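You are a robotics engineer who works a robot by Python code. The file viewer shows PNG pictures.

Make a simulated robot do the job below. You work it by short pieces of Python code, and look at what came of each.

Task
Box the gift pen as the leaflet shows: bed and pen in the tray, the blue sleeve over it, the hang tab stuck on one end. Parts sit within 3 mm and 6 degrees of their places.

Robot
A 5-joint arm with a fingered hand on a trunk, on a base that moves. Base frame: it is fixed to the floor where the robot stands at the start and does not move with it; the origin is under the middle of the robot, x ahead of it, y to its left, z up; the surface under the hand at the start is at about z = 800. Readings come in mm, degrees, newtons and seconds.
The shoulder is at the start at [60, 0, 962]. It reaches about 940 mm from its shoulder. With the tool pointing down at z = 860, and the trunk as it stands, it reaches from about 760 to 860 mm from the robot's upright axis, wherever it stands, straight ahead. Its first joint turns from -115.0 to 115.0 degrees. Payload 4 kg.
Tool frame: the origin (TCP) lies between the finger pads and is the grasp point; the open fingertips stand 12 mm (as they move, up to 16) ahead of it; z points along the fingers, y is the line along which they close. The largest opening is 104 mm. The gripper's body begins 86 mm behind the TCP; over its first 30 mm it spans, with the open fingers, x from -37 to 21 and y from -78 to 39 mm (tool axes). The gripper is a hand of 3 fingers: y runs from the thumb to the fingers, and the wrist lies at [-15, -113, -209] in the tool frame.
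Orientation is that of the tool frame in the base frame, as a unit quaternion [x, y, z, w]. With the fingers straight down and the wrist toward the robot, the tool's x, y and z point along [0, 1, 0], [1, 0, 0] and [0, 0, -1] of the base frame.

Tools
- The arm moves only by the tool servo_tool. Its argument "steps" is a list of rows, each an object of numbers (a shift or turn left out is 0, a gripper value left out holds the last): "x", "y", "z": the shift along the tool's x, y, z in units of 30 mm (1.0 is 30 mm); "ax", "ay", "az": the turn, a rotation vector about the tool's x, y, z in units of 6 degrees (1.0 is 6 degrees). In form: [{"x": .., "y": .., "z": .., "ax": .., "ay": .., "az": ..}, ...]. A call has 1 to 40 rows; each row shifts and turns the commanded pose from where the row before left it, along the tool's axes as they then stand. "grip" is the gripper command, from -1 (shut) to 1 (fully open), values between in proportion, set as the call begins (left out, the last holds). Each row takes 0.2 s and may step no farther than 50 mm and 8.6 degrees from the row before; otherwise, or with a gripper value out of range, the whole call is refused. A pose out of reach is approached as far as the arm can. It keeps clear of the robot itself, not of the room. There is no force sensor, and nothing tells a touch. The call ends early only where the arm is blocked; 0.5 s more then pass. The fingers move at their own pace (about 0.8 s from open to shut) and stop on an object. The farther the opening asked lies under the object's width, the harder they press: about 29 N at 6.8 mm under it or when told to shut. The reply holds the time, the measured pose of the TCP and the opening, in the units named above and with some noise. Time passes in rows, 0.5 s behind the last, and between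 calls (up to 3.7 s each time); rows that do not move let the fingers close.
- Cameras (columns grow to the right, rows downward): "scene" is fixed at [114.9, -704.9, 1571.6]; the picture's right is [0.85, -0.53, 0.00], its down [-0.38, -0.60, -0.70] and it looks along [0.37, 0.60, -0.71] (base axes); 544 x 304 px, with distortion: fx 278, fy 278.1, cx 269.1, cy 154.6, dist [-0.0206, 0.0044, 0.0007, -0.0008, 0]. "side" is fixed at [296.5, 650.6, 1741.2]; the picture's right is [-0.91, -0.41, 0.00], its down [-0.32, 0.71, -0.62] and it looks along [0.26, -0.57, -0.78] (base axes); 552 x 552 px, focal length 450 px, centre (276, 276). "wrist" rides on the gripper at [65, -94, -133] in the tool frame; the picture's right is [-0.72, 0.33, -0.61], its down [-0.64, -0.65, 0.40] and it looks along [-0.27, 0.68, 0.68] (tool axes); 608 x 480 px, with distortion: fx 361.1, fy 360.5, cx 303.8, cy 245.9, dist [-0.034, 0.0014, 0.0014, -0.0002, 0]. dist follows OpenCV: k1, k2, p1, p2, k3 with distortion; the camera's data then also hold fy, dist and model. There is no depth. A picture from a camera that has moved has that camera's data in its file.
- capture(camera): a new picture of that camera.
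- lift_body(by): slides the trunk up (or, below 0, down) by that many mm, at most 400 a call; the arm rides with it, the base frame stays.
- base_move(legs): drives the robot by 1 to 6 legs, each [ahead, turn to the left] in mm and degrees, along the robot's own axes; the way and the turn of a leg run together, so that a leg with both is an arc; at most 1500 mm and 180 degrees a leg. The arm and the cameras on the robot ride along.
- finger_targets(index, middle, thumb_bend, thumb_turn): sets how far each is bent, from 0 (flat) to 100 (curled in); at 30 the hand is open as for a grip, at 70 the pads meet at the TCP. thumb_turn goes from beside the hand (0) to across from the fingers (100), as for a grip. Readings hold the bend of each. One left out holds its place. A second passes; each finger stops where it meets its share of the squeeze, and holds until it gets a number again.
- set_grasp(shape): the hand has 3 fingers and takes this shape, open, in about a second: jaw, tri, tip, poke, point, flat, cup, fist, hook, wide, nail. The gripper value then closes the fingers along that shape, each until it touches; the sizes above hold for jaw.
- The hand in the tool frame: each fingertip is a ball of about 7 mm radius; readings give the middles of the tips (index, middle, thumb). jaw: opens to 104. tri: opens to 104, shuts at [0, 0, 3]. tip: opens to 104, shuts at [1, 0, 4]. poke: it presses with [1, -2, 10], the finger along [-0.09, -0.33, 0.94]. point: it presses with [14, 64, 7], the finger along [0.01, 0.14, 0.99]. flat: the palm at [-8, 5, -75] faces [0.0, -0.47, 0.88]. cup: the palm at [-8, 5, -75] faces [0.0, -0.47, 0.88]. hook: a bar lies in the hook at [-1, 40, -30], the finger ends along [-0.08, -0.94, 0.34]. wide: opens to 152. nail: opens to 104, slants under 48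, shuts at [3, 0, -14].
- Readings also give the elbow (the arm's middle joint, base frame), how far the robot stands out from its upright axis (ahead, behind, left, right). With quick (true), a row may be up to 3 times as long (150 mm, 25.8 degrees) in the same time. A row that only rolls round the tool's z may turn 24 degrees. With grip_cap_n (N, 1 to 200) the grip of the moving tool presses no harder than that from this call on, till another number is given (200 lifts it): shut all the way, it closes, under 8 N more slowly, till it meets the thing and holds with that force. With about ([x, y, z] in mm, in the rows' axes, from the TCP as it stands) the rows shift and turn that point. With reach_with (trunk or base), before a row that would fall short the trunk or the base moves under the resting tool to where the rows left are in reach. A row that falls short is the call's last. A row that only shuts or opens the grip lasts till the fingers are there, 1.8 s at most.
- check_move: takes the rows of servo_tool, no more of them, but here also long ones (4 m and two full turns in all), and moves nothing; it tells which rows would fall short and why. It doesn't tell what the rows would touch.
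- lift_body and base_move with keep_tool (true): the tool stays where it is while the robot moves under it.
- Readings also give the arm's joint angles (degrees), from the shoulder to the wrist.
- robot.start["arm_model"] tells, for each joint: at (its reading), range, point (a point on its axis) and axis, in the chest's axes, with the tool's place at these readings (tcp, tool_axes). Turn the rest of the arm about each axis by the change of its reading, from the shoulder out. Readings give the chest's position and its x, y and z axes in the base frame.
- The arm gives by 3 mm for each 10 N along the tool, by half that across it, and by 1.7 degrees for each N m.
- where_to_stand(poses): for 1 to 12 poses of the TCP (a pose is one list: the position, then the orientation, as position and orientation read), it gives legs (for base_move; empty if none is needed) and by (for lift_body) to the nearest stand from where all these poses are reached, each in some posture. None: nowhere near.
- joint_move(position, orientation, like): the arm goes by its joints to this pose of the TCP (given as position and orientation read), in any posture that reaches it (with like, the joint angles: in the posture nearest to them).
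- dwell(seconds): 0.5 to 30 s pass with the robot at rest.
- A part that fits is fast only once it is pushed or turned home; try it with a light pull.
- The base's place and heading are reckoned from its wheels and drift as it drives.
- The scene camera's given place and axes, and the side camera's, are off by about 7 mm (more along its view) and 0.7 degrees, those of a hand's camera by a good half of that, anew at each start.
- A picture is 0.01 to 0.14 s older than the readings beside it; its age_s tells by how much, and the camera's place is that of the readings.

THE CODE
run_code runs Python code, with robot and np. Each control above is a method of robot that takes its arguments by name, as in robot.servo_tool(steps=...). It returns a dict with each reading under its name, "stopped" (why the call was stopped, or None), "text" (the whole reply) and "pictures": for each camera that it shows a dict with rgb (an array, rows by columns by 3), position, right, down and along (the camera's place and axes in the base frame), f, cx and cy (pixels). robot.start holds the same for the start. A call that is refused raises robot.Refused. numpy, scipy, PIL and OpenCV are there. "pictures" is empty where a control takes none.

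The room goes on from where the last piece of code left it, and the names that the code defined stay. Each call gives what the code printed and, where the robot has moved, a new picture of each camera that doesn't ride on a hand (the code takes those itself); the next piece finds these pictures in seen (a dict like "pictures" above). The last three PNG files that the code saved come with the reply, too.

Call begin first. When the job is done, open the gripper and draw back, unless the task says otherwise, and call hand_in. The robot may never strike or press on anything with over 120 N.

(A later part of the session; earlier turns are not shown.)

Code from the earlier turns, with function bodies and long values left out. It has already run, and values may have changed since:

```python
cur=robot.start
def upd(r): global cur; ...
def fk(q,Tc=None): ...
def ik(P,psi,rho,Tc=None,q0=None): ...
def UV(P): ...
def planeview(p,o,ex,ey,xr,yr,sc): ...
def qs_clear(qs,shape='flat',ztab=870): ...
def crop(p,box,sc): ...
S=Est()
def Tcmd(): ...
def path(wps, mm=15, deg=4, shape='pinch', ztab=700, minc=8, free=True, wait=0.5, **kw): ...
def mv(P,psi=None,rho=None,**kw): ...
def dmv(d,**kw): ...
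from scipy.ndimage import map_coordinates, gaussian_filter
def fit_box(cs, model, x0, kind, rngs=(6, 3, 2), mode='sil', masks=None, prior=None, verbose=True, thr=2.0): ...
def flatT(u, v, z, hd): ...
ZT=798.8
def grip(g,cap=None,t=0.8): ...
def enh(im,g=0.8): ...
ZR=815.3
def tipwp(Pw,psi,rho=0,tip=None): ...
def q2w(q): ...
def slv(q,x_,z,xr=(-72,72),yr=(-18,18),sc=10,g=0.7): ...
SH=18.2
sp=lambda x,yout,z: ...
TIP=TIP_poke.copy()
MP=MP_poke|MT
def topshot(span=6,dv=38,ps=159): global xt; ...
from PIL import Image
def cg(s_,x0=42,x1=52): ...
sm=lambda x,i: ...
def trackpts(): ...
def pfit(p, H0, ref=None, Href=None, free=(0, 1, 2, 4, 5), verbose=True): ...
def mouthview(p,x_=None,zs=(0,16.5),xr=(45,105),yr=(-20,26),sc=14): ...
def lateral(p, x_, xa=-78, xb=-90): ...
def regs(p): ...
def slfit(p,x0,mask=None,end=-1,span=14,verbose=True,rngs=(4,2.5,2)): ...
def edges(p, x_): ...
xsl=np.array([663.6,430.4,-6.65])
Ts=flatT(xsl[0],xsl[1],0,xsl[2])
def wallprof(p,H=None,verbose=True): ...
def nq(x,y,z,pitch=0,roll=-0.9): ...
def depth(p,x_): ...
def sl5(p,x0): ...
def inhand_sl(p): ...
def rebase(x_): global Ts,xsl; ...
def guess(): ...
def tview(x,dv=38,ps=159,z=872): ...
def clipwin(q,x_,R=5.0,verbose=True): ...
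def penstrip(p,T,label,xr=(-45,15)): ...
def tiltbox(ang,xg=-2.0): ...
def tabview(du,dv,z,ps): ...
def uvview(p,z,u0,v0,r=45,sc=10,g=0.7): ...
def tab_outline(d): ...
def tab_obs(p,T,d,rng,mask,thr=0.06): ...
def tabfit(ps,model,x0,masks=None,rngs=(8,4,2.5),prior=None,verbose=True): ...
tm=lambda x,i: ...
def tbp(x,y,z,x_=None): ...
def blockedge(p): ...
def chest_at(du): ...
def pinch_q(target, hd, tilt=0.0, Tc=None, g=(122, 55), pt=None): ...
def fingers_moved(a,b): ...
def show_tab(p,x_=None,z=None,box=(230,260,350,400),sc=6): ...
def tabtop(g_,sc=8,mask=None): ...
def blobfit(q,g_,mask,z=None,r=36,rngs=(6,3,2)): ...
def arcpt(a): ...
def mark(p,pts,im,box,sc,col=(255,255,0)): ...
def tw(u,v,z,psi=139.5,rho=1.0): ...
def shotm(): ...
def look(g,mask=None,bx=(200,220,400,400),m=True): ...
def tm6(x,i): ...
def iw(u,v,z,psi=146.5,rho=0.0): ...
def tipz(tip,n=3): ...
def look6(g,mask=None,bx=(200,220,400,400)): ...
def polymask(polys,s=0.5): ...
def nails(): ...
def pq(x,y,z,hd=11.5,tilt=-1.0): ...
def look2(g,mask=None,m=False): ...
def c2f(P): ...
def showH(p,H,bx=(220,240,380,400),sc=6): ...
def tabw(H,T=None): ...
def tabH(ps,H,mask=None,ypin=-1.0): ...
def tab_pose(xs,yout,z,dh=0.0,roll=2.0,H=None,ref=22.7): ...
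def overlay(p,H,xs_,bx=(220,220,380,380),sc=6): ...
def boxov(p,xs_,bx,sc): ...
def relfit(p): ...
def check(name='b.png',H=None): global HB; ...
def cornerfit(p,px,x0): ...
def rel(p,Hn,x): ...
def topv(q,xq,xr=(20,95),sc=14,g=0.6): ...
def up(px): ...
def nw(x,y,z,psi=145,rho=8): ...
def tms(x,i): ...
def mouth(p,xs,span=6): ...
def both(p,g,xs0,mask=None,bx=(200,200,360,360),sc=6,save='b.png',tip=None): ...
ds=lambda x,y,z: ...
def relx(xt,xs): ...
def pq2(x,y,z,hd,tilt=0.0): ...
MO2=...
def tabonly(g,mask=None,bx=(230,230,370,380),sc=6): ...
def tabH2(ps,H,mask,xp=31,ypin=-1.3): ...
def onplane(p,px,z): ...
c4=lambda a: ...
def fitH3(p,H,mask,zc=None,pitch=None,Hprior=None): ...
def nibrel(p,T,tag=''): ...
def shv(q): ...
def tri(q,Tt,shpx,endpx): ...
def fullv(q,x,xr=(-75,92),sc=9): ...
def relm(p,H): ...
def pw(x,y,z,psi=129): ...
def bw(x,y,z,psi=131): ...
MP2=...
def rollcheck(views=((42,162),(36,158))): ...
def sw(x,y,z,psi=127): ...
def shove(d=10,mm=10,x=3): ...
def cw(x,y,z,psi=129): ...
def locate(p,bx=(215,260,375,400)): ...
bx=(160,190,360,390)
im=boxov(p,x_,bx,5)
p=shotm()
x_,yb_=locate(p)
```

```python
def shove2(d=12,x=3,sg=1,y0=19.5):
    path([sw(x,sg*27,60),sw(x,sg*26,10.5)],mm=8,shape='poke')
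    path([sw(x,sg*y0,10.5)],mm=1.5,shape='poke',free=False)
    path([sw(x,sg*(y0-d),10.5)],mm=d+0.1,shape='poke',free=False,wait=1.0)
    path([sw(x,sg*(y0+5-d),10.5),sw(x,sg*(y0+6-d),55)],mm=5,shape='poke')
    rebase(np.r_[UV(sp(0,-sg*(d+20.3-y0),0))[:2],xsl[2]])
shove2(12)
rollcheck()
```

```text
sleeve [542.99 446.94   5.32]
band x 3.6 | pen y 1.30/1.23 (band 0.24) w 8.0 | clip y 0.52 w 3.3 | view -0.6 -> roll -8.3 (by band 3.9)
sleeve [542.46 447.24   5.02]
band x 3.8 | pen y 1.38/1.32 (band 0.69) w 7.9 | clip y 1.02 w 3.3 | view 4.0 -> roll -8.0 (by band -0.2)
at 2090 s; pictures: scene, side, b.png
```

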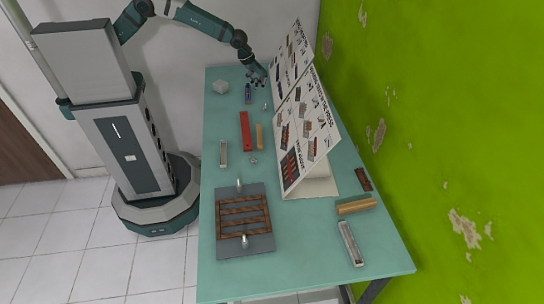

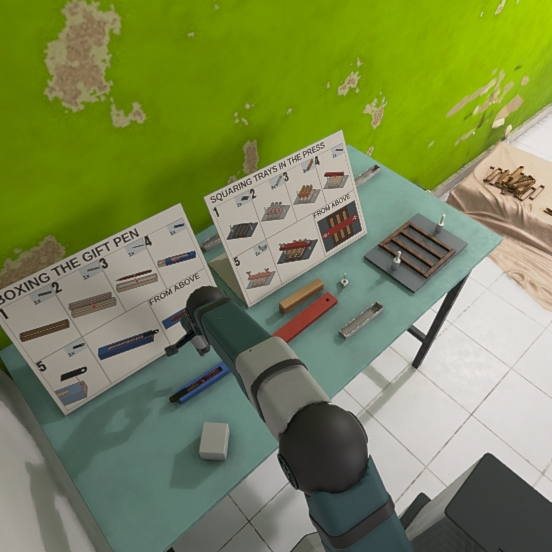

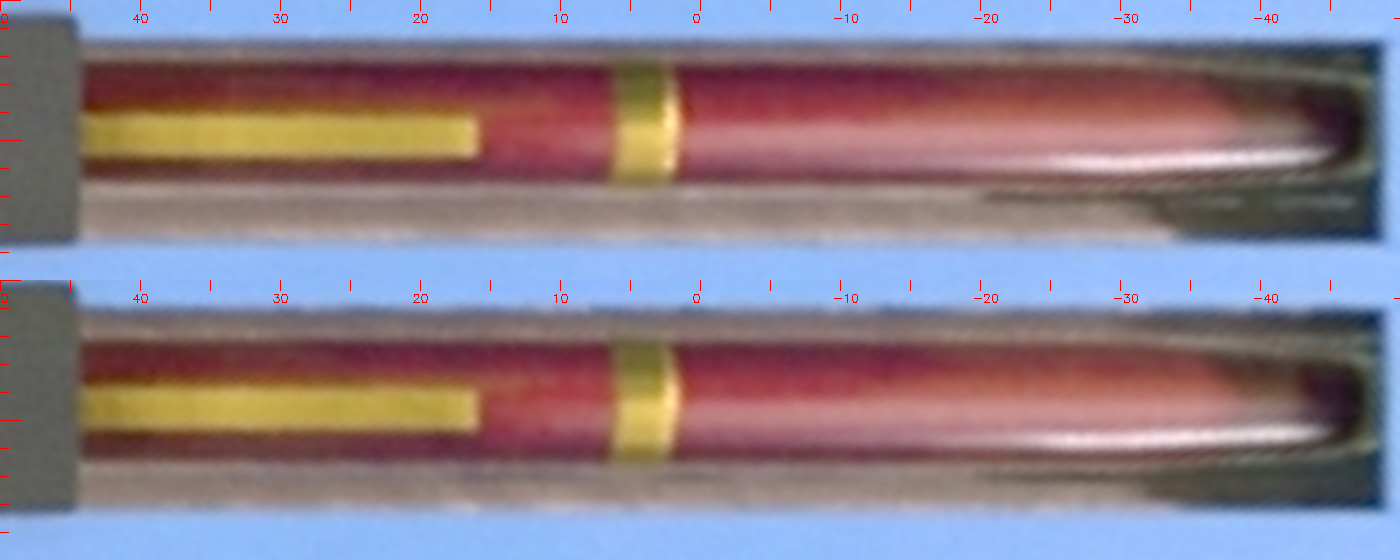

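```python
def roll2(q,x_,verbose=True,plot=False):
    T=flatT(x_[0],x_[1],ZR-7.1,x_[2]);sc=20;im=planeview(q,T[:3,3],-T[:3,0],-T[:3,1],(-45,45),(-10,10),sc).astype(float)
    ys=10-np.arange(im.shape[0])/sc;xx=45-np.arange(im.shape[1])/sc;sel=(xx>19)&(xx<39);pr=im[:,sel].mean(1)
    G=gaussian_filter(pr[:,1],1.5);g=np.gradient(G)
    def edge(g,lo,hi):
        m=(ys>lo)&(ys<hi);k=np.argmax(np.where(m,g,-1e9));w=np.clip(g-0.5*g[k],0,None)*(np.abs(ys-ys[k])<0.7);return w@ys/w.sum()
    Y=gaussian_filter(pr[:,1]-pr[:,2],10);c0=ys[np.argmax(Y*(np.abs(ys)<4))]
    cu,cl=edge(g,c0+0.6,c0+2.6),edge(-g,c0-2.6,c0-0.6);cc=(cu+cl)/2
    out=[]
    for s in (sel,(xx>7)&(xx<14),(xx>-20)&(xx<-2)):
        g2=np.gradient(gaussian_filter(im[:,s,1].mean(1),1.5));pu,pl=edge(-g2,2.8,6.2),edge(g2,-5.4,-2.3);out.append(((pu+pl)/2,pu-pl))
    pc=np.mean([o[0] for o in out[:2]])
    cam=np.linalg.inv(T)@np.r_[q['position'],1];al=np.arctan2(cam[1]+pc,cam[2]);r=np.degrees(np.arcsin((cc-pc)*np.cos(al)/5.6)-al)
    fb=(im[...,1]-im[...,2])[np.abs(ys-pc)<3].mean(0)*((xx>-2)&(xx<11));xb_=xx[np.argmax(gaussian_filter(fb,15))]
    if verbose: print('clip %.2f w %.2f | pen'%(cc,cu-cl),np.round(out,2).tolist(),'view %.1f roll %.1f band x %.1f'%(np.degrees(al),r,xb_))
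    return r
def rollcheck(views=((42,162),(36,158)),name='b.png'):
    ims=[];xs_=[];o=[]
    for dv,ps_ in views:
        q=tview(-25,dv,ps_,862);x_=slfit(q,xsl,mask=MP,end=-1,span=5,rngs=(6,4,2.5,2),verbose=False);o.append(roll2(q,x_));xs_.append(x_);ims.append(slv(q,x_,ZR-7.1,xr=(-50,50),yr=(-10,10),sc=14))
    rebase(np.mean(xs_,0));print('sleeve',xsl.round(1));Image.fromarray(np.vstack(ims)).save(name);return np.mean(o)
rollcheck(((48,165),(42,162),(36,158)))
```

```text
clip -0.02 w 2.88 | pen [[1.66, 9.35], [1.63, 9.37], [1.37, 8.97]] view -4.1 roll -13.3 band x 3.5
clip 0.28 w 2.93 | pen [[1.21, 8.7], [1.14, 8.66], [1.1, 8.65]] view -0.3 roll -8.9 band x 3.5
clip 0.74 w 2.98 | pen [[1.28, 8.68], [1.24, 8.61], [1.19, 8.64]] view 4.2 roll -9.5 band x 3.6
sleeve [543.4 448.5   5.1]
at 2094 s; pictures: scene, side, b.png
```

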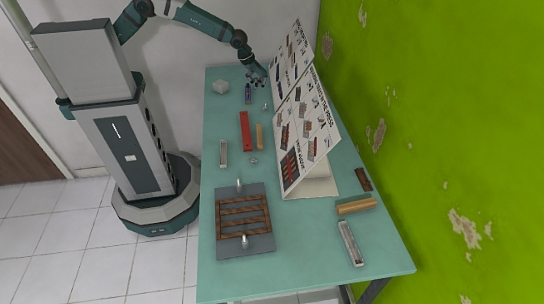

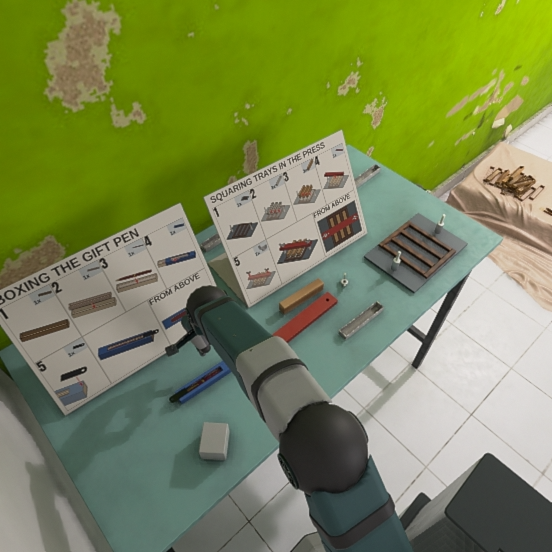

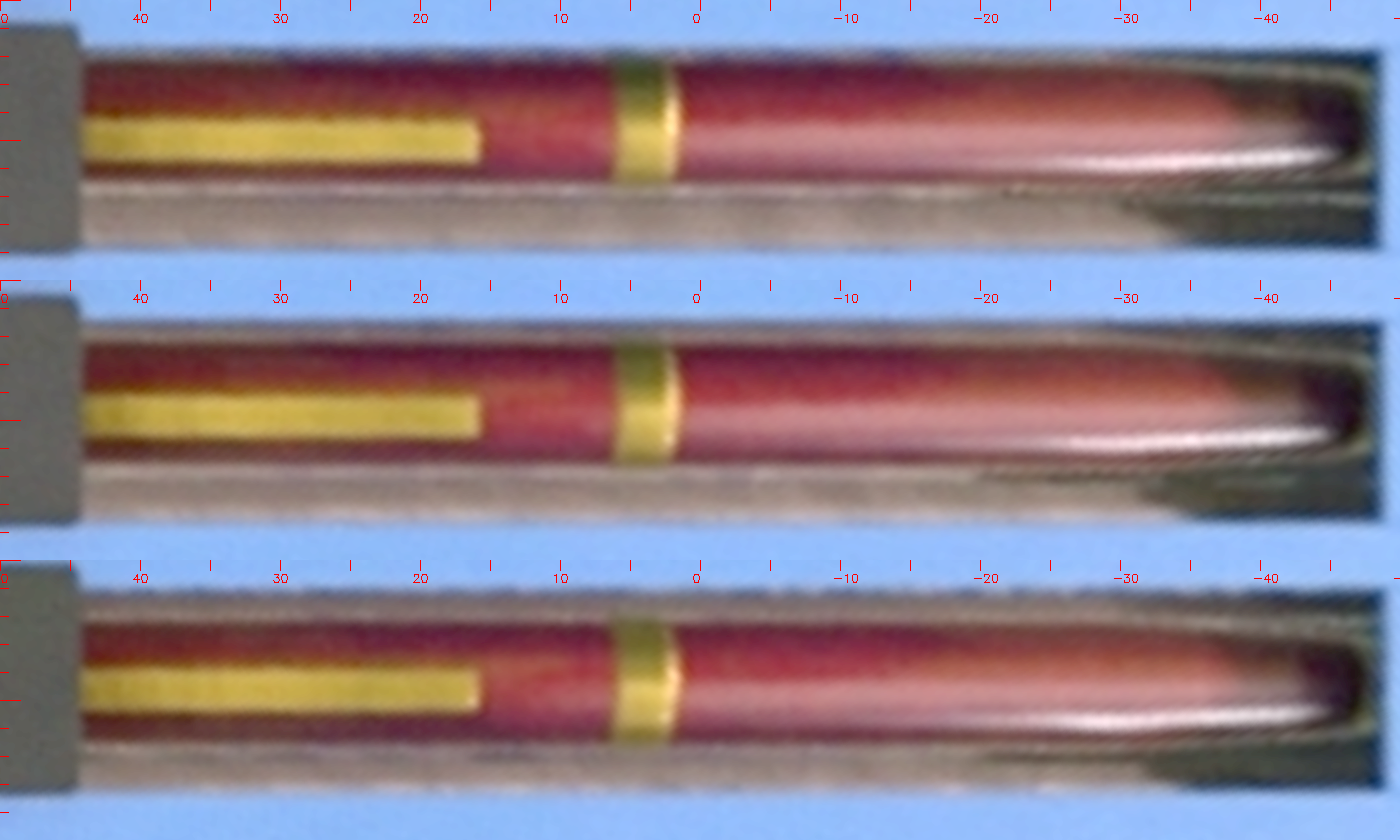

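```python
for d in (6,8):
    shove2(d);r_=rollcheck()
    if abs(r_)<3: break
```

```text
clip -1.73 w 2.62 | pen [[0.5, 8.8], [0.51, 8.53], [0.47, 8.63]] view -0.6 roll -22.9 band x 3.7
clip -1.37 w 2.76 | pen [[0.57, 8.69], [0.52, 8.58], [0.47, 8.6]] view 3.9 roll -23.9 band x 3.9
sleeve [543.3 441.2   7.2]
clip 0.28 w 2.94 | pen [[0.78, 9.93], [0.7, 9.9], [0.6, 9.88]] view 0.3 roll -5.0 band x 3.6
clip 0.50 w 3.01 | pen [[0.52, 9.96], [0.47, 9.93], [0.42, 9.92]] view 4.4 roll -4.3 band x 3.5
sleeve [545.1 431.9   9.8]
at 2123 s; pictures: scene, side, b.png
```

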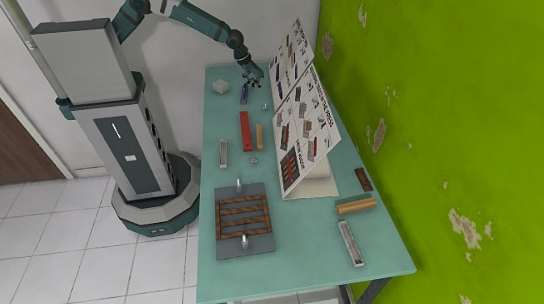

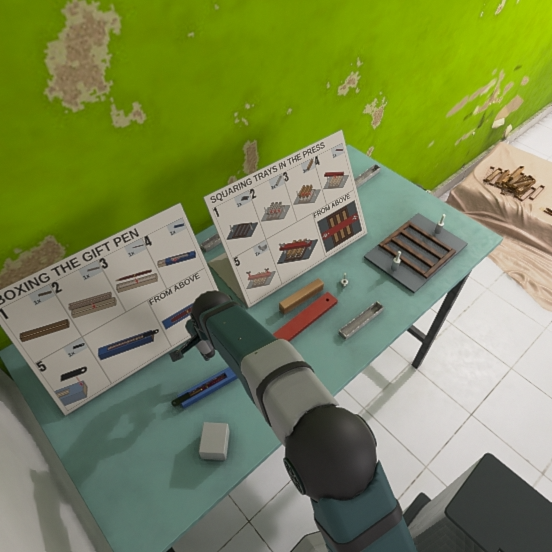

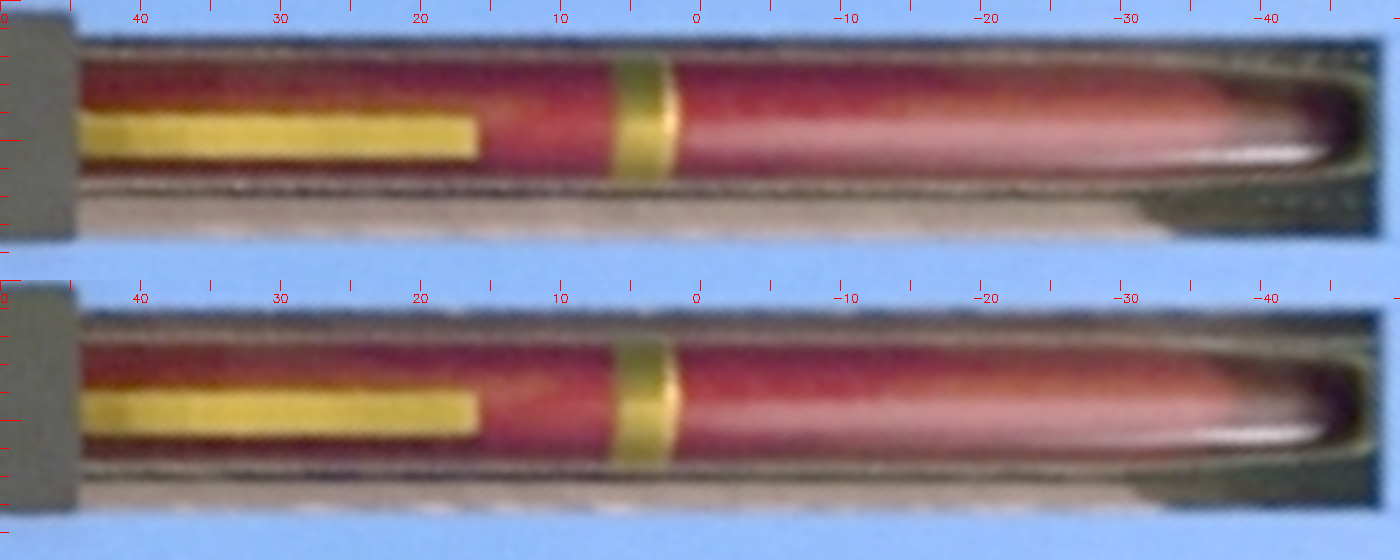

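```python
def roll2(q,x_,verbose=True):
    T=flatT(x_[0],x_[1],ZR-7.1,x_[2]);sc=20;im=planeview(q,T[:3,3],-T[:3,0],-T[:3,1],(-45,45),(-10,10),sc).astype(float)
    ys=10-np.arange(im.shape[0])/sc;xx=45-np.arange(im.shape[1])/sc;sel=(xx>19)&(xx<39);pr=im[:,sel].mean(1)
    g=np.gradient(gaussian_filter(pr[:,1],1.5))
    def edge(g,lo,hi):
        m=(ys>lo)&(ys<hi);k=np.argmax(np.where(m,g,-1e9));w=np.clip(g-0.5*g[k],0,None)*(np.abs(ys-ys[k])<0.5);return w@ys/w.sum()
    Y=gaussian_filter(pr[:,1]-pr[:,2],10);c0=ys[np.argmax(Y*(np.abs(ys)<4))]
    cu,cl=edge(g,c0+0.6,c0+2.6),edge(-g,c0-2.6,c0-0.6);cc=(cu+cl)/2
    out=[]
    for s in (sel,(xx>7.5)&(xx<14),(xx>-20)&(xx<-2)):
        f=im[:,s].mean(1);Rg=np.log((f[:,0]+5)/(f[:,1]+5));gr=np.gradient(gaussian_filter(Rg,3));g2=np.gradient(gaussian_filter(f[:,1],1.5))
        cs=np.arange(-1.5,2.6,0.05);I=lambda a,y:np.interp(-y,-ys,a);c=cs[np.argmax(I(gr,cs+4.1)-I(gr,cs-4.1))]
        pu,pl=edge(-g2,c+3.75,c+4.75),edge(g2,c-4.75,c-3.75);out.append(((pu+pl)/2,pu-pl,c))
    pc=np.mean([o[0] for o in out[:2]])
    cam=np.linalg.inv(T)@np.r_[q['position'],1];al=np.arctan2(cam[1]+pc,cam[2]);r=np.degrees(np.arcsin((cc-pc)*np.cos(al)/5.6)-al)
    fb=(im[...,1]-im[...,2])[np.abs(ys-pc)<3].mean(0)*((xx>-2)&(xx<11));xb_=xx[np.argmax(gaussian_filter(fb,15))]
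    if verbose: print('clip %.2f w %.2f | pen'%(cc,cu-cl),np.round(out,2).tolist(),'view %.1f roll %.1f band x %.1f'%(np.degrees(al),r,xb_))
    return r
rollcheck(name='a.png')
shove2(10,sg=-1);rollcheck()
```

```text
clip 0.22 w 2.96 | pen [[1.48, 8.31, 1.45], [1.42, 8.33, 1.35], [1.29, 8.32, 1.2]] view 0.4 roll -13.0 band x 3.5
clip 0.51 w 3.02 | pen [[1.27, 8.37, 1.25], [1.24, 8.33, 1.2], [1.18, 8.33, 1.1]] view 5.1 roll -12.7 band x 3.6
sleeve [545.5 431.    9.7]
clip -0.18 w 2.92 | pen [[1.05, 8.31, 1.0], [0.94, 8.25, 0.95], [0.78, 8.26, 0.7]] view 0.5 roll -12.6 band x 3.3
clip 0.18 w 2.98 | pen [[0.87, 8.34, 0.8], [0.82, 8.26, 0.8], [0.7, 8.28, 0.6]] view 5.5 roll -12.3 band x 3.5
sleeve [543.7 442.    9.9]
at 2139 s; pictures: scene, side, a.png, b.png
```

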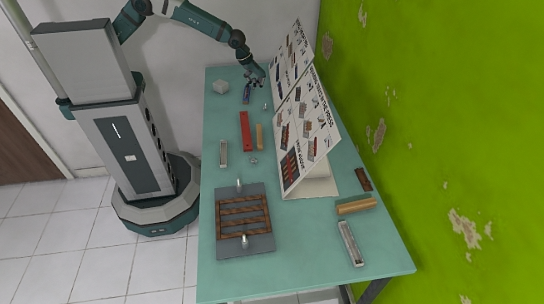

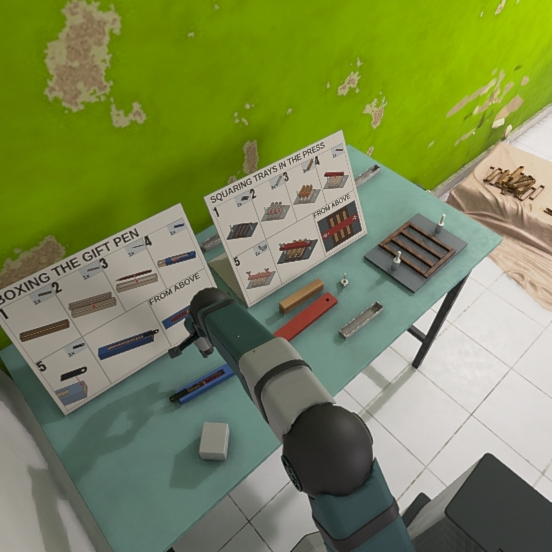

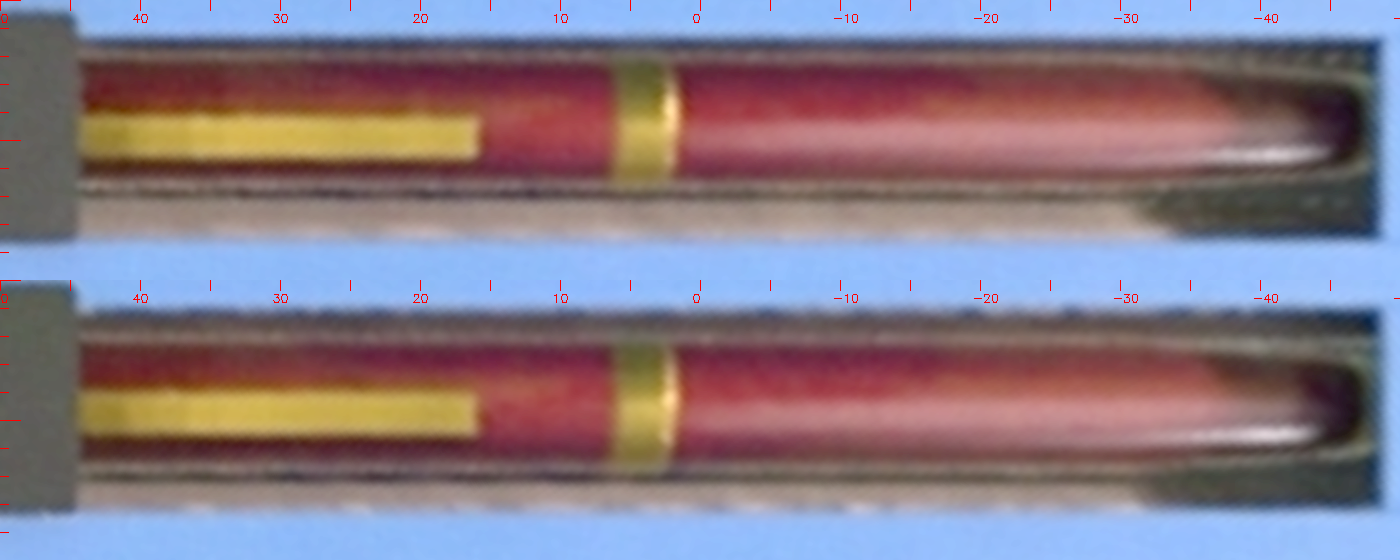

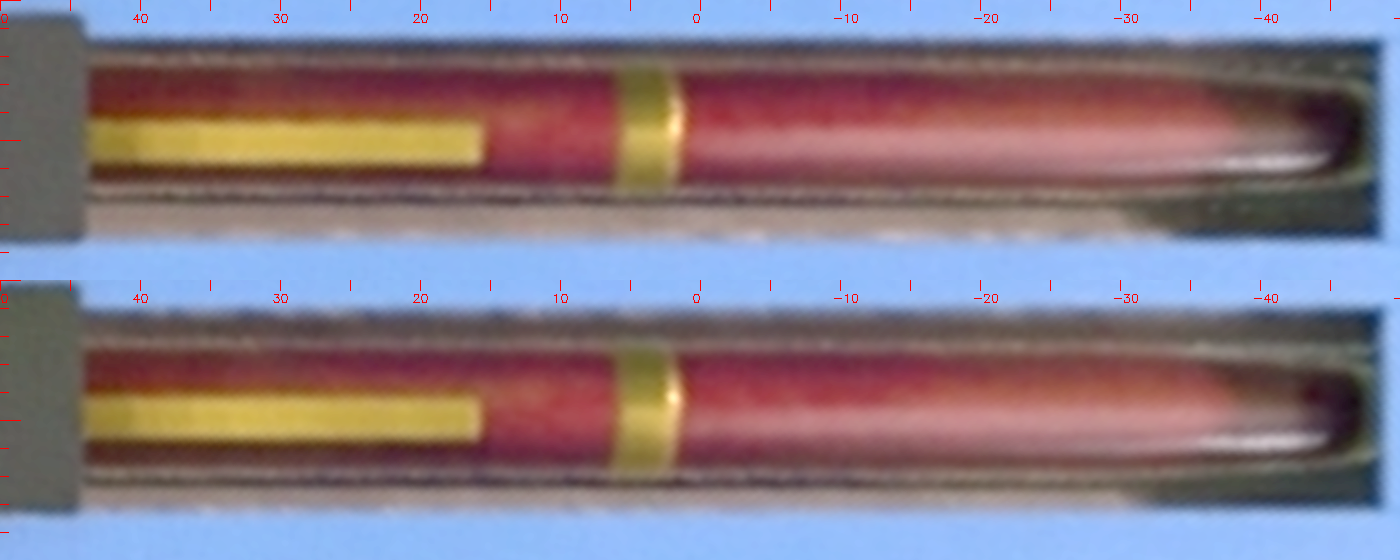

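```python
mv(sp(20,0,885),158,0,shape='poke',mm=15)
upd(robot.set_grasp(shape='flat'));upd(robot.set_grasp(shape='nail'));grip(-0.45,12,1.0);grip(-0.6,4,2.0)
NTH=np.array([2.6,-14.3,-6.0])
def thq(x,y,z,tilt=19):
    q,T,lean,c=pinch_q(sp(x,y,ZT+SH+z),xsl[2],tilt,g=(162,9),pt=NTH);return q2w(q)
w=thq(20.5,-2.7,-4);q_,_=ik(w[0],w[1],w[2],S.Tc);T=fk(q_,S.Tc);print(w,[(np.linalg.inv(Ts)@T@np.r_[v,1])[:3].round(1)-[0,0,ZT] for v in list(nails())+[np.array(f) for f in cur['fingertips']]])
path([thq(20.5,-2.7,25),thq(20.5,-2.7,4)],mm=6)
p=shotm();Image.fromarray(enh(crop(p,(180,240,440,480),4),0.7)).save('a.png')
x_=slfit(p,xsl,mask=MO2,end=-1,span=5,rngs=(6,4,2.5,2)) if False else fit_box([p],sm,xsl,'bg',rngs=(6,3,2),masks=[MO2])
Image.fromarray(fullv(p,x_,xr=(-10,92),sc=14)).save('b.png')
```

```text
grip -0.45 gap 29.3 [[2.5, 21.6, -13.8], [-8.6, -4.4, -47.4], [1.6, -22.6, -15.4]] [71.0, 93.0, 50.0, 100.0]
grip -0.6 gap 20.4 [[3.7, 17.0, -13.0], [-8.6, -3.5, -47.9], [1.2, -18.0, -15.7]] [72.0, 93.0, 50.0, 100.0]
(array([640.58, 330.37, 802.64]), np.float64(161.9778198314205), np.float64(2.406356437629177)) [array([ 21.6, -22.3,   3.5]), array([19.1,  2.3, 14.6]), array([ 21.5, -29.2,  10.6]), array([  8.7, -21.1,  50.2]), array([19. ,  3. , 24.6])]
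fit [542.73 443.86  10.12] n 69 med 0.24
at 2154 s; pictures: scene, side, a.png, b.png
```

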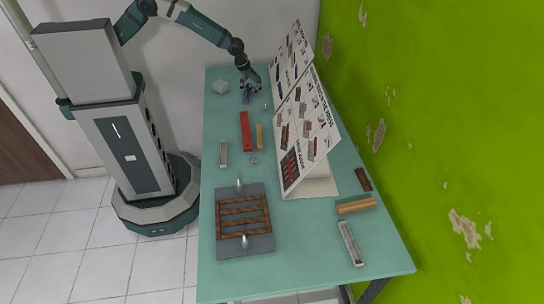

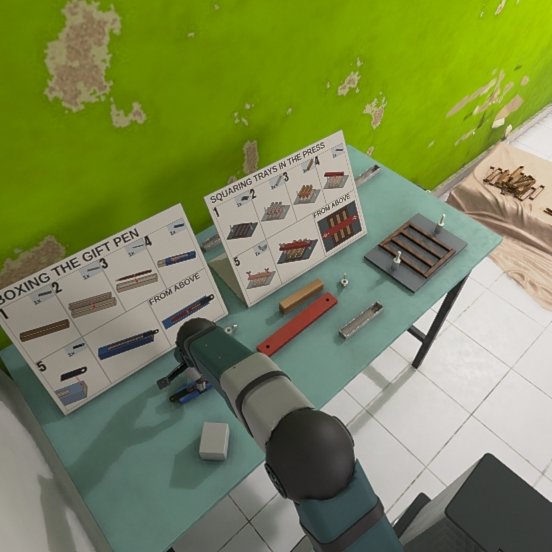

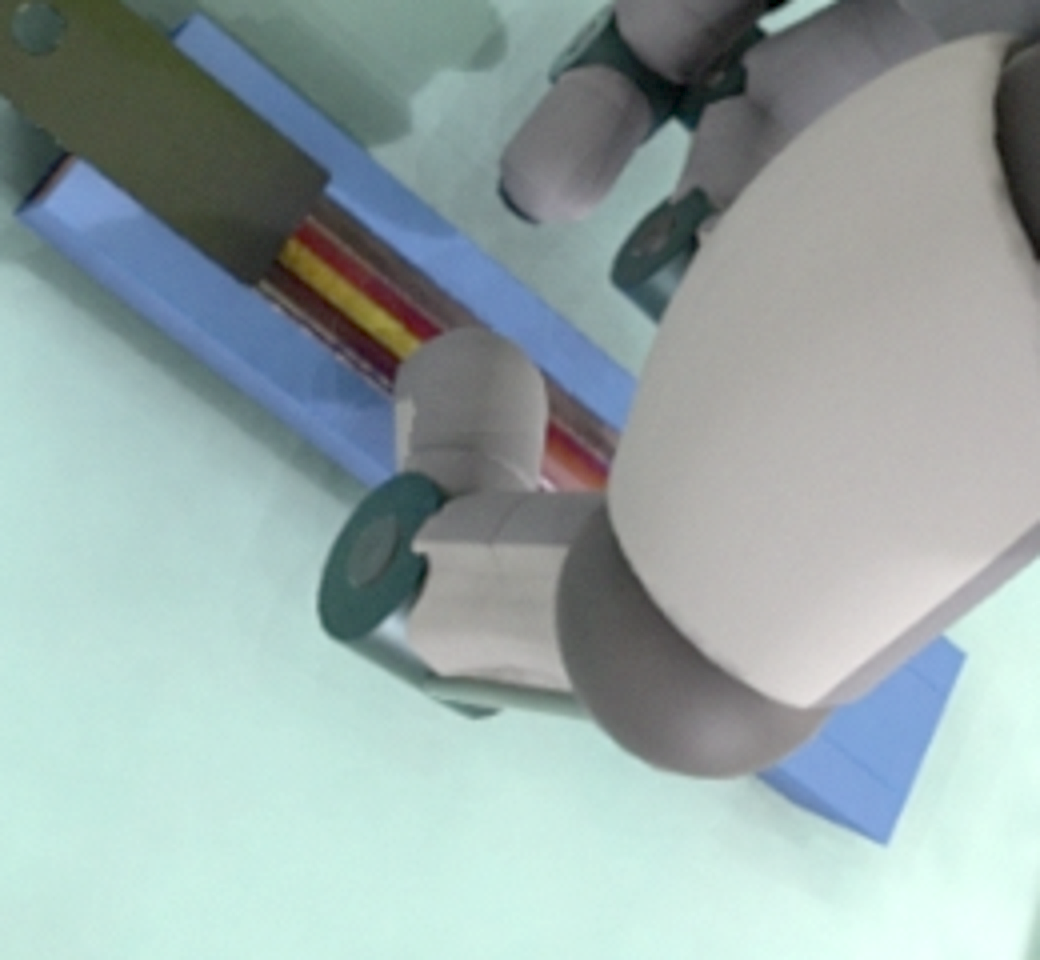

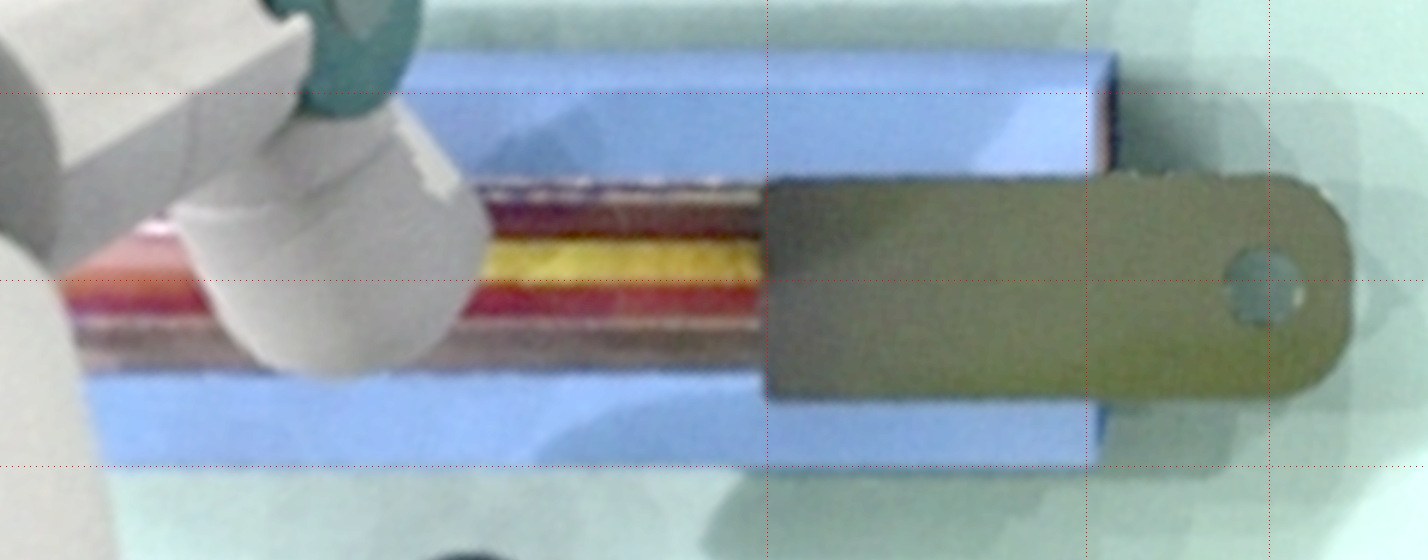

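```python
def roll3(q,x_,xr=(33,41.5)):
    T=flatT(x_[0],x_[1],ZR-7.1,x_[2]);sc=20;cam=np.linalg.inv(T)@np.r_[q['position'],1];sh=-(cam[0]-38)/cam[2]*9.0
    pr=planeview(q,T[:3,3],T[:3,0],-T[:3,1],(xr[0]+sh,xr[1]+sh),(-10,10),sc).astype(float).mean(1);ys=10-np.arange(len(pr))/sc
    def edge(g,lo,hi):
        m=(ys>lo)&(ys<hi);k=np.argmax(np.where(m,g,-1e9));w=np.clip(g-0.5*g[k],0,None)*(np.abs(ys-ys[k])<0.5);return w@ys/w.sum()
    g=np.gradient(gaussian_filter(pr[:,1],1.5));Y=gaussian_filter(pr[:,1]-pr[:,2],10);c0=ys[np.argmax(Y*(np.abs(ys-1)<4.5))]
    cu,cl=edge(g,c0+0.6,c0+2.6),edge(-g,c0-2.6,c0-0.6);cc=(cu+cl)/2
    gr=np.gradient(gaussian_filter(np.log((pr[:,0]+5)/(pr[:,1]+5)),3));cs=np.arange(-1.5,3.1,0.05);I=lambda a,y:np.interp(-y,-ys,a);c=cs[np.argmax(I(gr,cs+4.2)-I(gr,cs-4.2))]
    pu,pl=edge(-g,c+3.7,c+4.9),edge(g,c-4.9,c-3.7);pc=(pu+pl)/2;al=np.arctan2(cam[1]+pc,cam[2]);r=np.degrees(np.arcsin((cc-pc)*np.cos(al)/5.6)-al)
    return r,'clip %.2f w %.2f pen %.2f w %.2f view %.1f roll %.1f'%(cc,cu-cl,pc,pu-pl,np.degrees(al),r)
def st(save=True):
    global x_
    p=shotm();h=np.radians(x_[2]);ax=np.array([np.cos(h),np.sin(h)]);c0=x_.copy()
    x_=fit_box([p],sm,x_,'bg',rngs=(4,2.5,2),masks=[MO2],prior=lambda x:np.r_[5*((x[:2]-c0[:2])@ax)],verbose=False);x_[:2]+=mouth(p,x_,4)[0]*ax
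    n=np.linalg.inv(flatT(x_[0],x_[1],ZT+SH,x_[2]))@p['T']@np.r_[NTH,1];r,s=roll3(p,x_)
    print('nail x %.1f y %.2f z %.2f'%(n[0],-n[1],n[2]),'|',s,'| box',x_.round(1),cur['finger_gap'],cur['fingertips'][2])
    if save: Image.fromarray(fullv(p,x_,xr=(0,70),sc=14)).save('b.png')
    return r,np.array([n[0],-n[1],n[2]]),p
r_,n,p=st(False)
dmv(ds(20.5-n[0],-2.9-n[1],-0.5-n[2]),mm=1.0,free=False);r_,n,p=st()
```

```text
nail x 21.2 y -4.63 z 4.69 | clip 0.85 w 3.02 pen 0.66 w 8.64 view 13.5 roll -11.6 | box [543.3 443.9  10.1] 20.4 [1.2, -18.0, -15.7]
nail x 20.4 y -0.55 z -1.57 | clip 0.80 w 3.22 pen -0.97 w 9.09 view 12.0 roll 6.0 | box [543.  443.2  10.2] 20.4 [1.2, -18.0, -15.7]
at 2156 s; pictures: scene, side, b.png
```

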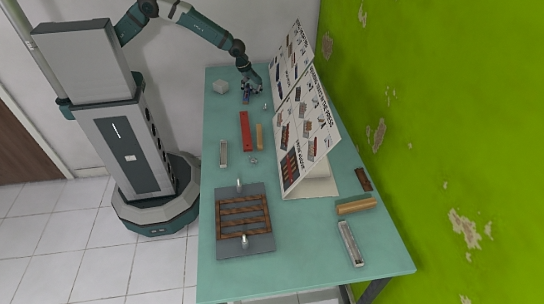

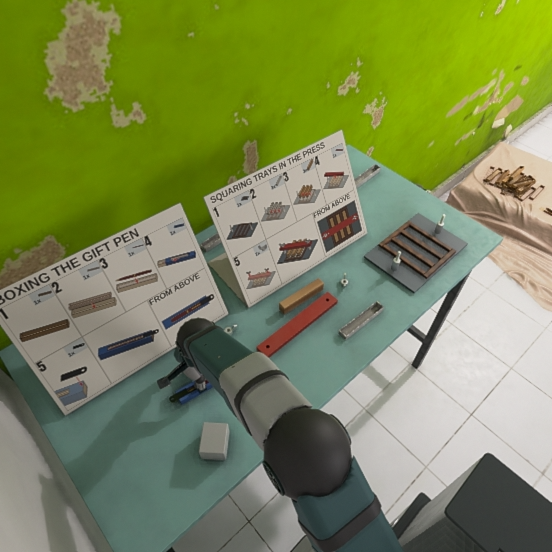

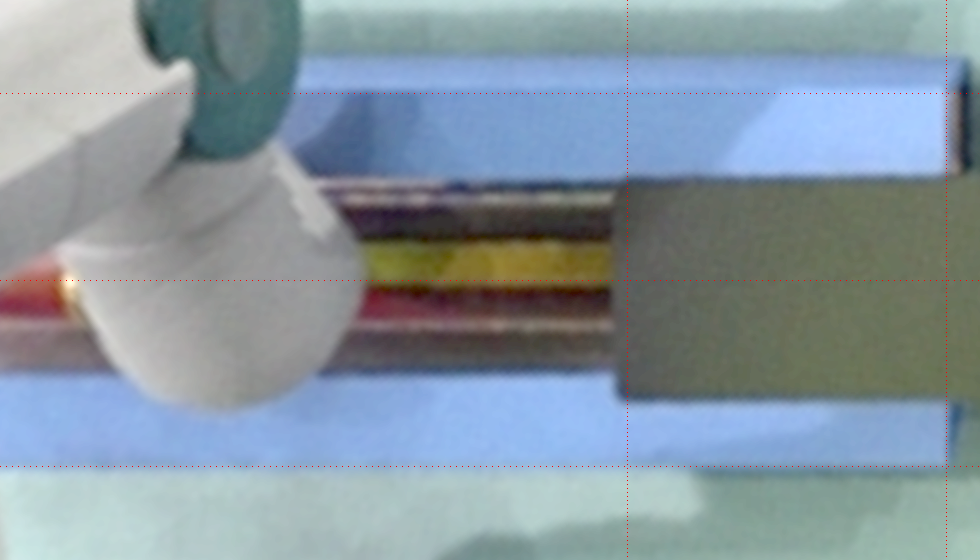

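```python
PC=[0.7]
def roll3(q,x_,xr=(33,41.5)):
    T=flatT(x_[0],x_[1],ZR-7.1,x_[2]);sc=20;cam=np.linalg.inv(T)@np.r_[q['position'],1];sh=-(cam[0]-38)/cam[2]*9.0
    pr=planeview(q,T[:3,3],T[:3,0],-T[:3,1],(xr[0]+sh,xr[1]+sh),(-10,10),sc).astype(float).mean(1);ys=10-np.arange(len(pr))/sc
    def edge(g,lo,hi):
        m=(ys>lo)&(ys<hi);k=np.argmax(np.where(m,g,-1e9));w=np.clip(g-0.5*g[k],0,None)*(np.abs(ys-ys[k])<0.5);return w@ys/w.sum()
    g=np.gradient(gaussian_filter(pr[:,1],1.5));Y=gaussian_filter(pr[:,1]-pr[:,2],10);c0=ys[np.argmax(Y*(np.abs(ys-1)<4.5))]
    cu,cl=edge(g,c0+0.6,c0+2.6),edge(-g,c0-2.6,c0-0.6);cc=(cu+cl)/2
    cs=np.arange(0.0,2.4,0.05);I=lambda a,y:np.interp(-y,-ys,a);c=cs[np.argmax(I(-g,cs+4.3)+I(g,cs-4.3))]
    pu,pl=edge(-g,c+3.9,c+4.7),edge(g,c-4.7,c-3.9);pc=(pu+pl)/2;al=np.arctan2(cam[1]+pc,cam[2]);r=np.degrees(np.arcsin((cc-pc)*np.cos(al)/5.6)-al)
    return r,'clip %.2f w %.2f pen %.2f w %.2f view %.1f roll %.1f'%(cc,cu-cl,pc,pu-pl,np.degrees(al),r)
print(roll3(p,x_)[1])
dmv(ds(0,-2.0,0),mm=0.5,free=False);r_,n,p=st()
```

```text
clip 0.80 w 3.22 pen 0.65 w 8.65 view 12.6 roll -11.1
nail x 20.3 y -2.67 z -1.06 | clip 0.89 w 3.27 pen 0.67 w 8.70 view 13.3 roll -11.1 | box [543.7 443.5  10.1] 20.4 [1.2, -18.0, -15.7]
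at 2157 s; pictures: scene, side, b.png
```

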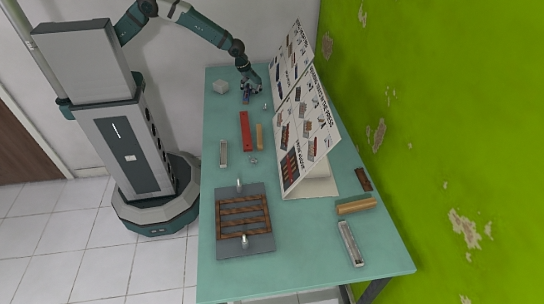

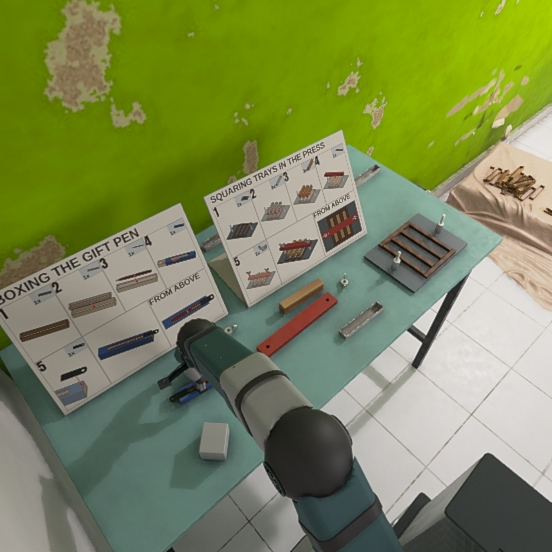

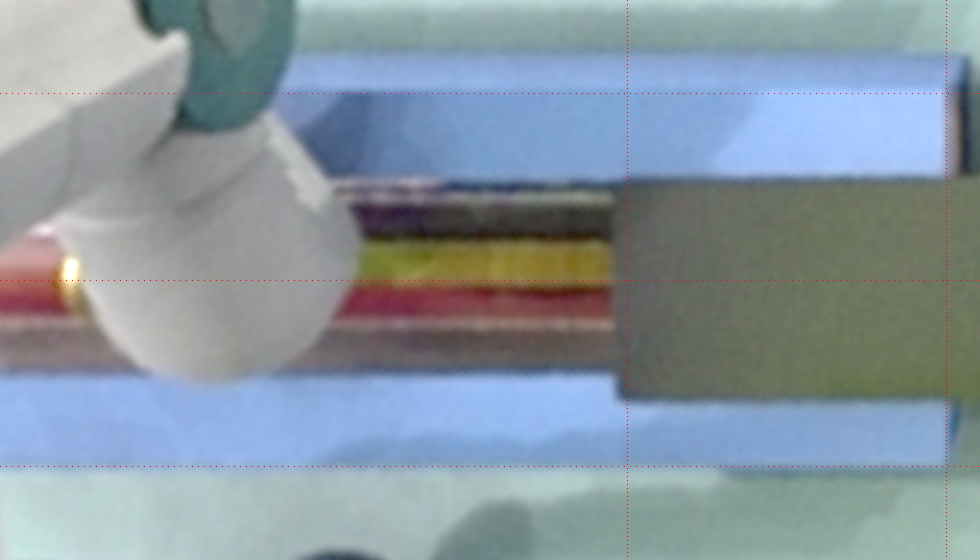

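```python
dmv(ds(0,-0.3,-1.5),mm=0.5,free=False);r_,n,p=st(False)
dmv(ds(0,np.clip(-2.9-n[1],-0.7,0.7),np.clip(-3.7-n[2],-1.6,0)),mm=0.4,free=False);r_,n,p=st();print(tipz(NTH,2)[2]-ZT-SH,(Tcmd()@np.r_[NTH,1])[2]-ZT-SH,cur['fingertips'])
```

```text
nail x 20.6 y -2.78 z -2.46 | clip 1.13 w 3.23 pen 0.89 w 8.62 view 13.4 roll -11.0 | box [543.7 442.5  10. ] 20.2 [1.2, -18.0, -15.7]
nail x 20.6 y -2.43 z -2.23 | clip 0.98 w 3.19 pen 0.91 w 8.70 view 13.3 roll -12.6 | box [544.4 442.1   9.9] 21.1 [3.6, -18.9, -16.0]
-2.1256315425097903 -3.8737784588523247 [[3.7, 17.0, -13.0], [-8.6, -3.5, -47.9], [3.0, -18.7, -15.5]]
at 2161 s; pictures: scene, side, b.png
```

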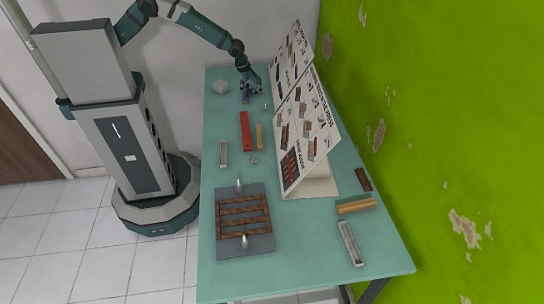

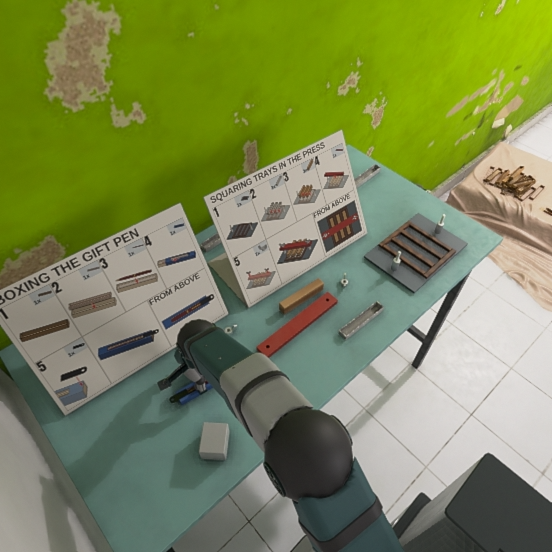

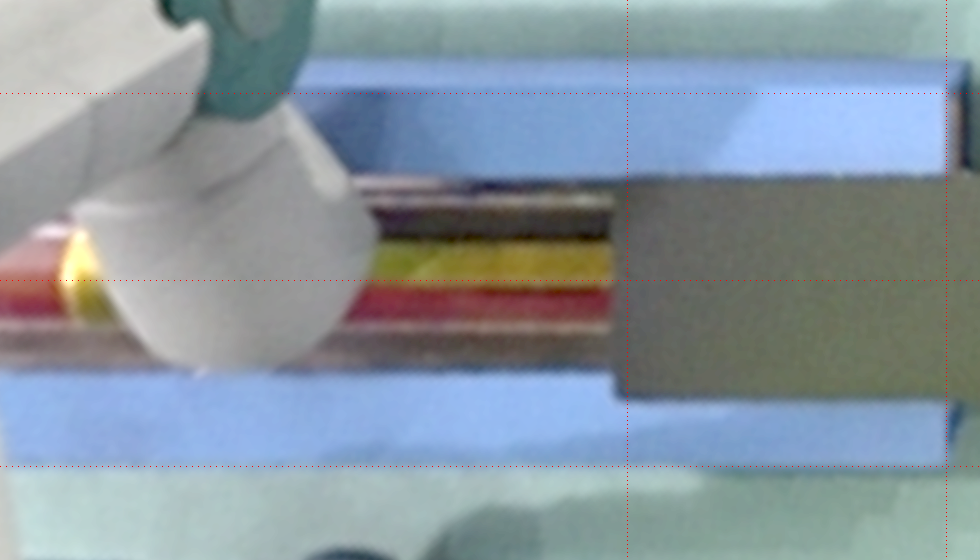

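```python
dmv([0,0,7],mm=1.0);rebase(x_)
grip(-0.69,4,2.0)
f=np.array(cur['fingertips']);NTH=np.array([2.6,-12.0,-6.0]);print(f)
w=thq(20.5,-2.4,-3.4,27.5);q_,_=ik(w[0],w[1],w[2],S.Tc);T=fk(q_,S.Tc);print(w,[(np.linalg.inv(Ts)@T@np.r_[v,1])[:3].round(1)-[0,0,ZT] for v in list(nails())+[np.array(f) for f in cur['fingertips']]],qs_clear([q_],'pinch',700))
path([thq(20.5,-2.4,7,23),thq(20.5,-2.4,4,27.5)],mm=3,deg=2);r_,n,p=st(False)
dmv(ds(20.5-n[0],-2.5-n[1],0.5-n[2]),mm=1.0,free=False);r_,n,p=st()
```

```text
grip -0.69 gap 16.2 [[2.9, 16.3, -12.6], [-9.5, -4.5, -48.9], [2.6, -16.3, -14.9]] [72.0, 93.0, 50.0, 100.0]
[[  2.9  16.3 -12.6]
 [ -9.5  -4.5 -48.9]
 [  2.6 -16.3 -14.9]]
(array([638.08, 332.77, 802.72]), np.float64(170.48368237209584), np.float64(2.3753371543626116)) [array([ 20.8, -17.9,   1.5]), array([20.5,  2.8, 14.7]), array([ 20.7, -25.8,   7.6]), array([  8.1, -24. ,  49.3]), array([20.4,  2.1, 24.7])] {'l2': 191, 'l1': 44, 'wallb': 327, 'walll': 173, 'press': 475, 'table': 86}
nail x 20.5 y -0.48 z 3.05 | clip 0.23 w 3.03 pen 0.90 w 8.35 view 4.8 roll -11.8 | box [543.6 440.3   9.4] 16.2 [2.6, -16.3, -14.9]
nail x 21.5 y -1.81 z 0.82 | clip 0.34 w 3.05 pen 0.94 w 8.36 view 5.4 roll -11.6 | box [543.7 439.8   9.4] 16.2 [2.6, -16.3, -14.9]
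at 2170 s; pictures: scene, side, b.png
```

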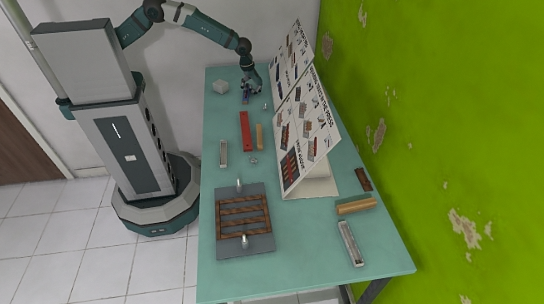

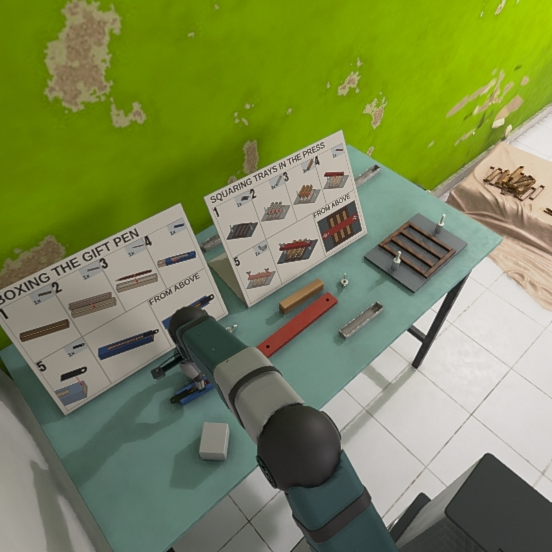

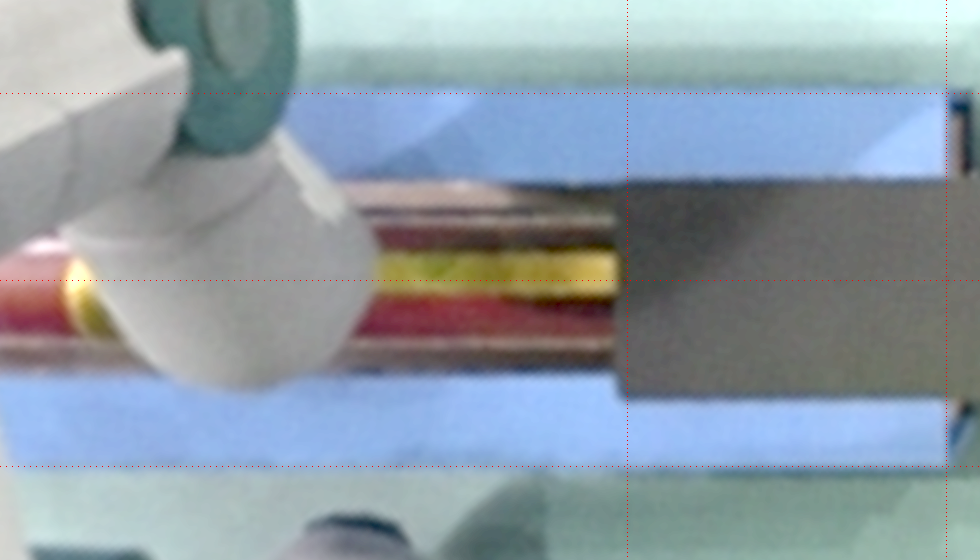

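```python
dmv(ds(-0.7,-0.9,-2.4),mm=0.6,free=False);r_,n,p=st(False)
dmv(ds(0,np.clip(-2.6-n[1],-0.7,0.7),np.clip(-3.3-n[2],-2.0,0)),mm=0.4,free=False);r_,n,p=st();print(tipz(NTH,2)[2]-ZT-SH,(Tcmd()@np.r_[NTH,1])[2]-ZT-SH,cur['fingertips'])
```

```text
nail x 21.6 y -2.38 z 0.07 | clip 0.41 w 3.06 pen 0.98 w 8.40 view 5.6 roll -11.4 | box [543.6 439.7   9.4] 15.9 [2.6, -16.3, -14.9]
nail x 21.3 y -1.93 z -0.57 | clip 0.63 w 3.04 pen 1.16 w 8.42 view 5.5 roll -11.0 | box [543.7 440.6   9.3] 15.8 [2.6, -16.3, -14.9]
-0.002493470527905828 -3.025376903263986 [[3.0, 15.2, -13.1], [-9.5, -4.5, -48.9], [2.6, -16.3, -14.9]]
at 2175 s; pictures: scene, side, b.png
```

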